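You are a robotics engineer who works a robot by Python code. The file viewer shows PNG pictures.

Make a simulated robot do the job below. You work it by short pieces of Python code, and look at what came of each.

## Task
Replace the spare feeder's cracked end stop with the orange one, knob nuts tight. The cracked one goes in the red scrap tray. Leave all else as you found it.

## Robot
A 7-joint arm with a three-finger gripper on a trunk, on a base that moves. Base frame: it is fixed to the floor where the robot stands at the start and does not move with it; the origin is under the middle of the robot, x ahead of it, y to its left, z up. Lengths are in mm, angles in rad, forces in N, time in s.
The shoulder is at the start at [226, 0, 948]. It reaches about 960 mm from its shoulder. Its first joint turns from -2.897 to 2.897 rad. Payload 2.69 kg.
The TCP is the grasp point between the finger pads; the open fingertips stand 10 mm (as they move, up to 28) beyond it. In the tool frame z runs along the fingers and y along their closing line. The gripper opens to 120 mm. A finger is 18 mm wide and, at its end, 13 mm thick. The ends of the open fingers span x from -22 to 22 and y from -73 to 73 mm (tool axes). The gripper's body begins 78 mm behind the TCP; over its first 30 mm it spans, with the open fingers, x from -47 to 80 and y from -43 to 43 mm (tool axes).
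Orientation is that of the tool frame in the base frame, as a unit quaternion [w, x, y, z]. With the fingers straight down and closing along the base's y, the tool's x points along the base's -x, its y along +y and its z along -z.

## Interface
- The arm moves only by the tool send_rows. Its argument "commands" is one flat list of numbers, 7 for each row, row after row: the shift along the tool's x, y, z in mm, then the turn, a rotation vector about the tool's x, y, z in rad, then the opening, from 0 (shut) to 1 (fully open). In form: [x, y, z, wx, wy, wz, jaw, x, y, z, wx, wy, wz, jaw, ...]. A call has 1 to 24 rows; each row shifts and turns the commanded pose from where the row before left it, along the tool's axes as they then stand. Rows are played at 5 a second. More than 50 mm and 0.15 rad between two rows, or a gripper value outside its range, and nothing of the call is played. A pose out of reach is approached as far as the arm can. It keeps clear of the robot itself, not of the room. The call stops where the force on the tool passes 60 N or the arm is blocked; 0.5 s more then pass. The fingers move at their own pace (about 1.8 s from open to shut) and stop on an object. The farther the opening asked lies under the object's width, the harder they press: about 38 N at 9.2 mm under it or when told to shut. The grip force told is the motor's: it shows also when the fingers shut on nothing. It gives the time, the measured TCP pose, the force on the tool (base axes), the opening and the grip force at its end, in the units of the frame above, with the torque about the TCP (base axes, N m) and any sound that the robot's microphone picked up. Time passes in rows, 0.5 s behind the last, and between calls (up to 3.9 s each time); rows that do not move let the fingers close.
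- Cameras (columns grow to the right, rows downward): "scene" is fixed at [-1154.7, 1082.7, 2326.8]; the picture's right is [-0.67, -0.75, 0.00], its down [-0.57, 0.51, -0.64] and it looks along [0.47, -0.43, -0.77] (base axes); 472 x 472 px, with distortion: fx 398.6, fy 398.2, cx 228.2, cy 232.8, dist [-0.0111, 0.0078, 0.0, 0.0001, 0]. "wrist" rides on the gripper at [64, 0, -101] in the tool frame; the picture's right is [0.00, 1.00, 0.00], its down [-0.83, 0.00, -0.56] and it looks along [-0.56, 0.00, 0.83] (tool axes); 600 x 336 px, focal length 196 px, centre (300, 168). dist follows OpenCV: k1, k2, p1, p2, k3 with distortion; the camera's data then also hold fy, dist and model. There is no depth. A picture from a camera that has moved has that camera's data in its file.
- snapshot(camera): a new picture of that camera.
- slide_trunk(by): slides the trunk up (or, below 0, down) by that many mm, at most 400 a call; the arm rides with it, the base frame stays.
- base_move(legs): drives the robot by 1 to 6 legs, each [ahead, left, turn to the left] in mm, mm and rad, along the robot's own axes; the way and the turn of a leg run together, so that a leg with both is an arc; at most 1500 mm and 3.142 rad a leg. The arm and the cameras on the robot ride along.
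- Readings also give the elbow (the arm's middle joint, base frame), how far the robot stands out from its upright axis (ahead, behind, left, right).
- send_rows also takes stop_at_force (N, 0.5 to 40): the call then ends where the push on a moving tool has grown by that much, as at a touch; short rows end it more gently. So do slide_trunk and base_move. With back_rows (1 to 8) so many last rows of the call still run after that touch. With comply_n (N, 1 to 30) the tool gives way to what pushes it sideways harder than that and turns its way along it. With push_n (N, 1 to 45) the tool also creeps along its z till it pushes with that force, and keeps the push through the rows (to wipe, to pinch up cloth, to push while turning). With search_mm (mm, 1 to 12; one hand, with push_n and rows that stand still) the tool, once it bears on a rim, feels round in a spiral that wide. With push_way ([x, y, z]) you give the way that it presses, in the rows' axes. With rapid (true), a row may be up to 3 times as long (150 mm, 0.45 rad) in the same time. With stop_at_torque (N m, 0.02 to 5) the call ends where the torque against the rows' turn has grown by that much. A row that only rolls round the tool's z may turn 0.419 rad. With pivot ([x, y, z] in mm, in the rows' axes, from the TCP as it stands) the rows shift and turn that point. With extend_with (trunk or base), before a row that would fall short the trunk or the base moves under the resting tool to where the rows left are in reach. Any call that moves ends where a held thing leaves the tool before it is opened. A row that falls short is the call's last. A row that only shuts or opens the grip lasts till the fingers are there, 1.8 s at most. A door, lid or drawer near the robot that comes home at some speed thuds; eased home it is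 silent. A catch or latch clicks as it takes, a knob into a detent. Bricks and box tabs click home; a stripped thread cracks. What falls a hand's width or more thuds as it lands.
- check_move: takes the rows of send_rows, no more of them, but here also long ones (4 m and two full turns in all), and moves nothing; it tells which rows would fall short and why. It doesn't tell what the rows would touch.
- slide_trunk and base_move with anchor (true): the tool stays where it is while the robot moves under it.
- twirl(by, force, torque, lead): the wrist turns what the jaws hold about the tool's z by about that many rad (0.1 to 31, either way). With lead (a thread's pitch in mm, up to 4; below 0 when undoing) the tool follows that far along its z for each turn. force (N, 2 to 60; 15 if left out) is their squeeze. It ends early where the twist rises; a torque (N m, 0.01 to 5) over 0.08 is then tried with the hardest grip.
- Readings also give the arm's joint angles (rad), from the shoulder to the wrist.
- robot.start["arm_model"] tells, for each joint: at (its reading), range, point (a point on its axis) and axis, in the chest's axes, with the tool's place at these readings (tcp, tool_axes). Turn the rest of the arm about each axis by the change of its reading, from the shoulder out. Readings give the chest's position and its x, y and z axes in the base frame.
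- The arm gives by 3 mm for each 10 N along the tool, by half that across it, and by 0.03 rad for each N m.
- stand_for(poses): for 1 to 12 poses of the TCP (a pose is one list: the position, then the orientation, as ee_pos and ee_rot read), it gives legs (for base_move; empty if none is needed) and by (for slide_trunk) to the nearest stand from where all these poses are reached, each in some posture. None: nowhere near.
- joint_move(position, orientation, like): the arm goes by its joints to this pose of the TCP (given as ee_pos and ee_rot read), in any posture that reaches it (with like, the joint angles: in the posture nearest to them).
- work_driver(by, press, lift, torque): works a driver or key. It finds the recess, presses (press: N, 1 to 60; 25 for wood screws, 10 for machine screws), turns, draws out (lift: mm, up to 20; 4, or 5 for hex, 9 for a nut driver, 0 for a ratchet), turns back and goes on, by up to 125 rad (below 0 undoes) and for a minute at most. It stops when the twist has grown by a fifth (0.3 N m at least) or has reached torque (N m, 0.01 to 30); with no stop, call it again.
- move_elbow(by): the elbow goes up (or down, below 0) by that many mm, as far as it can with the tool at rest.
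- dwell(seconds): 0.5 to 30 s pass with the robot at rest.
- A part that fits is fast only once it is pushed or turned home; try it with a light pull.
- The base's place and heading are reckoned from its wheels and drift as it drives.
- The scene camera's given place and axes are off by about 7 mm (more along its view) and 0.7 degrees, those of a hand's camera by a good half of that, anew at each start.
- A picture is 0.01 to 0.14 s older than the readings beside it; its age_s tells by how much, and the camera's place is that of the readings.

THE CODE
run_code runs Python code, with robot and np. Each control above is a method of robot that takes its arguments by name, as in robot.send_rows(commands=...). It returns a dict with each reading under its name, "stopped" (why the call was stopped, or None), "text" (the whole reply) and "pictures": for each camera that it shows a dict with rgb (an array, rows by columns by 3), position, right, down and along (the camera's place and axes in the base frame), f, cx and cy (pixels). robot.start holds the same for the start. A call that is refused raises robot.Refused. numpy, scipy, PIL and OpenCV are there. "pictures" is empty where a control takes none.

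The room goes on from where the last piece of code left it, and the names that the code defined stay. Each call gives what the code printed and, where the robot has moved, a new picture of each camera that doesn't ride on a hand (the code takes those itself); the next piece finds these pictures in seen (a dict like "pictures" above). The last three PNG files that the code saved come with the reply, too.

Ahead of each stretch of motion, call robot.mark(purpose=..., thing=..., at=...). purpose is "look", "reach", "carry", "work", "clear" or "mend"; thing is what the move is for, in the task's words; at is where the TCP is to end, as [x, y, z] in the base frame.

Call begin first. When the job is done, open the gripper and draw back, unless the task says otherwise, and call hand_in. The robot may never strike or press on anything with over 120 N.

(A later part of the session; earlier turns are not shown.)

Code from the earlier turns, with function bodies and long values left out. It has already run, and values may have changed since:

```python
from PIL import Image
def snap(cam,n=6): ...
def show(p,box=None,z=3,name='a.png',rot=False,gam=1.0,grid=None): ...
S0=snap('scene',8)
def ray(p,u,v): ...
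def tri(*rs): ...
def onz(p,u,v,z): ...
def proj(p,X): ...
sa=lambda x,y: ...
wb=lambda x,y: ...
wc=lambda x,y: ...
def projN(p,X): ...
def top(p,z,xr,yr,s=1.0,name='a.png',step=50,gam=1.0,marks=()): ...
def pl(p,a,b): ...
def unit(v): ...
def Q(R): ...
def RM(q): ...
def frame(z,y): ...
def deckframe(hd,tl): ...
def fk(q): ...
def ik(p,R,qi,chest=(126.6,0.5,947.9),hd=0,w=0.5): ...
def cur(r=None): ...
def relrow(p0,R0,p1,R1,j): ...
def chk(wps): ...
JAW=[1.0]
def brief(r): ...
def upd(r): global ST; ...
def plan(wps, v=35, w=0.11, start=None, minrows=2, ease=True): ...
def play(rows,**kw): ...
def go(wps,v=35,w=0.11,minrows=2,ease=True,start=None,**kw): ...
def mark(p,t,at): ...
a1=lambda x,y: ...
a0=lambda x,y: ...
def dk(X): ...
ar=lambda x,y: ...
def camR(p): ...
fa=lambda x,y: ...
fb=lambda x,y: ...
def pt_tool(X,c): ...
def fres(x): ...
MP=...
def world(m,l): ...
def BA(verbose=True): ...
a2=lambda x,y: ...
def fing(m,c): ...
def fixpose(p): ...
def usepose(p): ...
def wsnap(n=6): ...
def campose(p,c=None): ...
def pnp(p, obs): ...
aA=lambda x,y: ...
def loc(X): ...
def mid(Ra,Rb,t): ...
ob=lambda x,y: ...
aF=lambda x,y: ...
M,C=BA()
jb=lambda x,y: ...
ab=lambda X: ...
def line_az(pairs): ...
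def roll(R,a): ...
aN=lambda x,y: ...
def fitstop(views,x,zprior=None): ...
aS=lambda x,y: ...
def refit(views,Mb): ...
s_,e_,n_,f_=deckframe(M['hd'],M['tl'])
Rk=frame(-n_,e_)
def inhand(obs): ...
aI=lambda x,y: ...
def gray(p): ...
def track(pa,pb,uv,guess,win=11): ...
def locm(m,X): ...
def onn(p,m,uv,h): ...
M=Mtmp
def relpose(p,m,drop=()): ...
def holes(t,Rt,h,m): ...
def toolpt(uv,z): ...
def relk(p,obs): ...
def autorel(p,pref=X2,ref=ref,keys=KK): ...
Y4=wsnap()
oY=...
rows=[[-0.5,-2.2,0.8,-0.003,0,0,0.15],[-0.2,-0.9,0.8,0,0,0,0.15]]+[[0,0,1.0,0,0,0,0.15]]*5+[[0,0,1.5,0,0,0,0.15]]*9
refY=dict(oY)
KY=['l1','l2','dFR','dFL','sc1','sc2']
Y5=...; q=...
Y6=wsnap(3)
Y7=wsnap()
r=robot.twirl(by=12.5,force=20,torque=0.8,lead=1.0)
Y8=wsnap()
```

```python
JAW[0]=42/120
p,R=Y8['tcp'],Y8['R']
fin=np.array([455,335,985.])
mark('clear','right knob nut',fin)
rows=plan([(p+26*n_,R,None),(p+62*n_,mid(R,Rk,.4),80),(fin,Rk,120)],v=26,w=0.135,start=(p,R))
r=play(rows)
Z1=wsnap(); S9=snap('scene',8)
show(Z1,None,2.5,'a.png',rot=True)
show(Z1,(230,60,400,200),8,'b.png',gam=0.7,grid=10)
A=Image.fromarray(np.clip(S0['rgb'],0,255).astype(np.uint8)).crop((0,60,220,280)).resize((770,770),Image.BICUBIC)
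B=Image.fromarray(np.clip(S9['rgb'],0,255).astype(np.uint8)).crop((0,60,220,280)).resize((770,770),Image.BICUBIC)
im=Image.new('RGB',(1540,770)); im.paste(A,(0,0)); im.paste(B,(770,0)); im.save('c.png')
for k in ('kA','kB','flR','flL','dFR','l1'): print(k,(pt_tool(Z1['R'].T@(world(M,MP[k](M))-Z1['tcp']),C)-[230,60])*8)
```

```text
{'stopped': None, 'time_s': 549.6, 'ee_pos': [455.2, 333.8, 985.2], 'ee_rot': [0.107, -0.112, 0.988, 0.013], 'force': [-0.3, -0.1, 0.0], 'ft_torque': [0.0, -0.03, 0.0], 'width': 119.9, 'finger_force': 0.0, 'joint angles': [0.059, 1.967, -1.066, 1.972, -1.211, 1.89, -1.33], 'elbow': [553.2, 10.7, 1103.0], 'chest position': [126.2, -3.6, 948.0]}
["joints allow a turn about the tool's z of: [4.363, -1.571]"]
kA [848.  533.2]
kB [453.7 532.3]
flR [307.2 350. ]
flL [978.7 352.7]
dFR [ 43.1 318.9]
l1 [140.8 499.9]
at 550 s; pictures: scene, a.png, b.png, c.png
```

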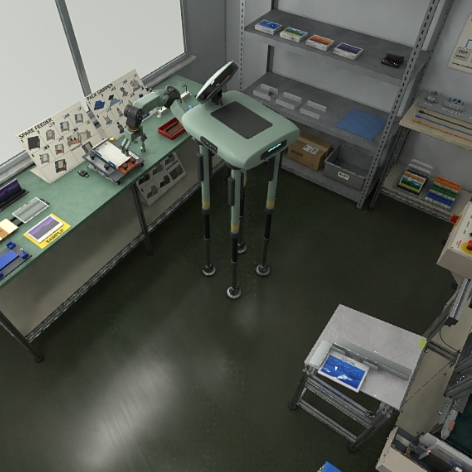

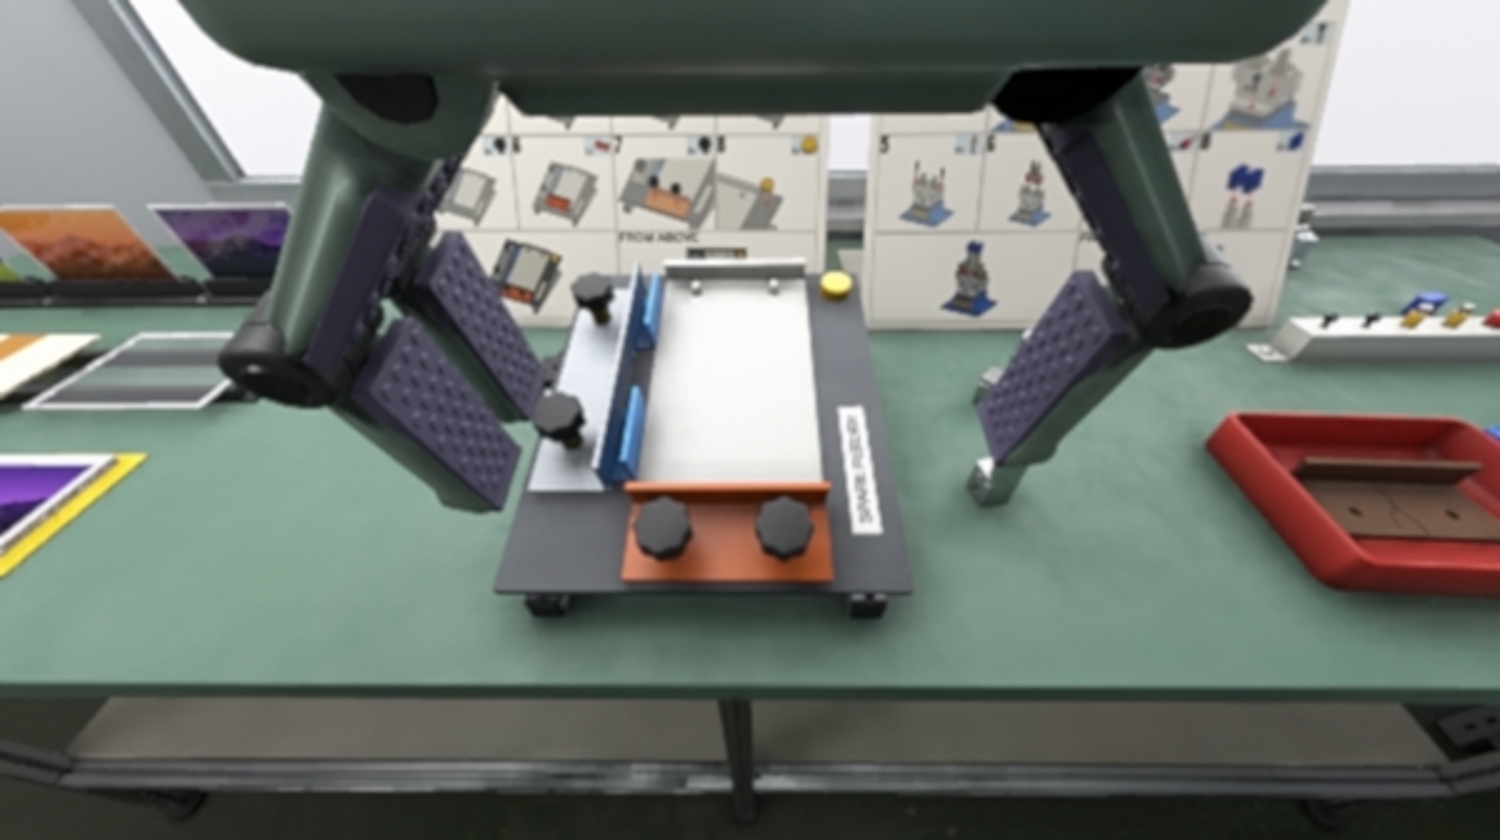

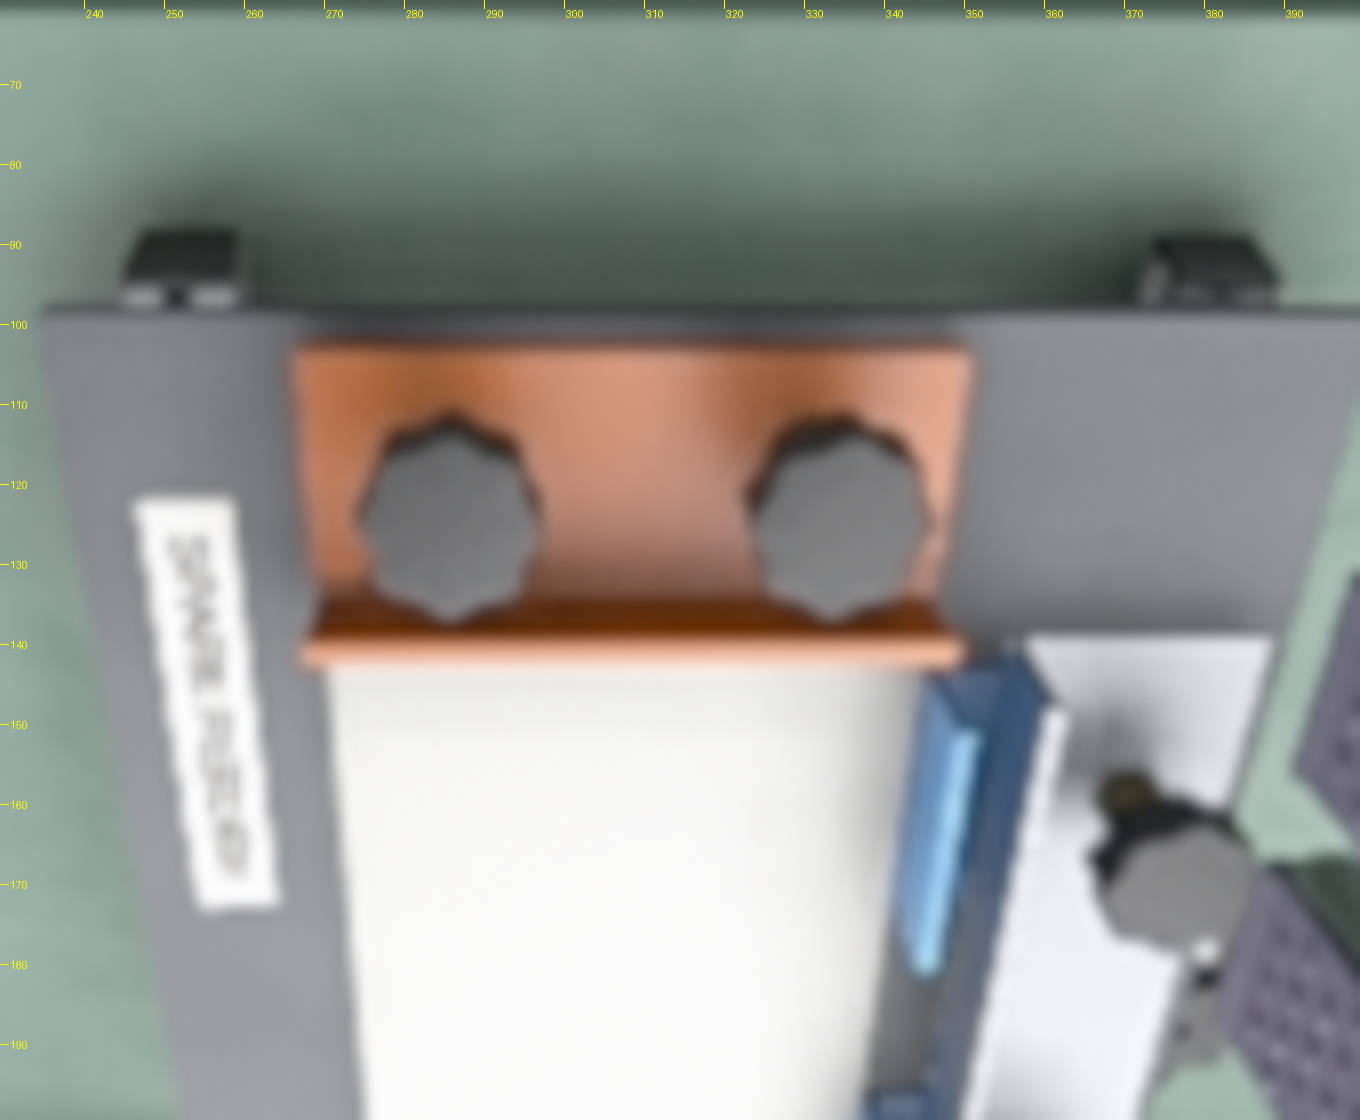

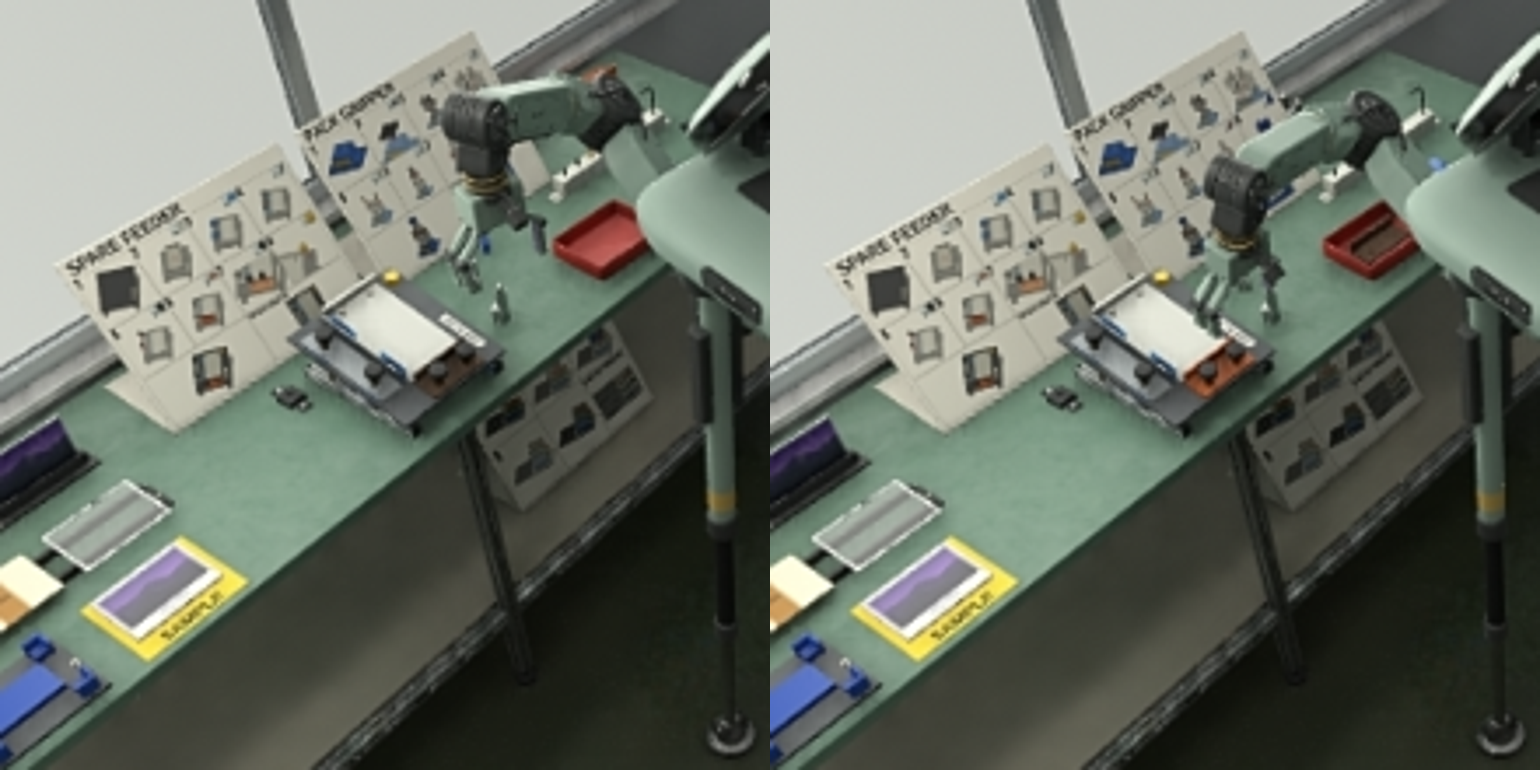

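Request:
hand_in()

```text
Handed in.
```

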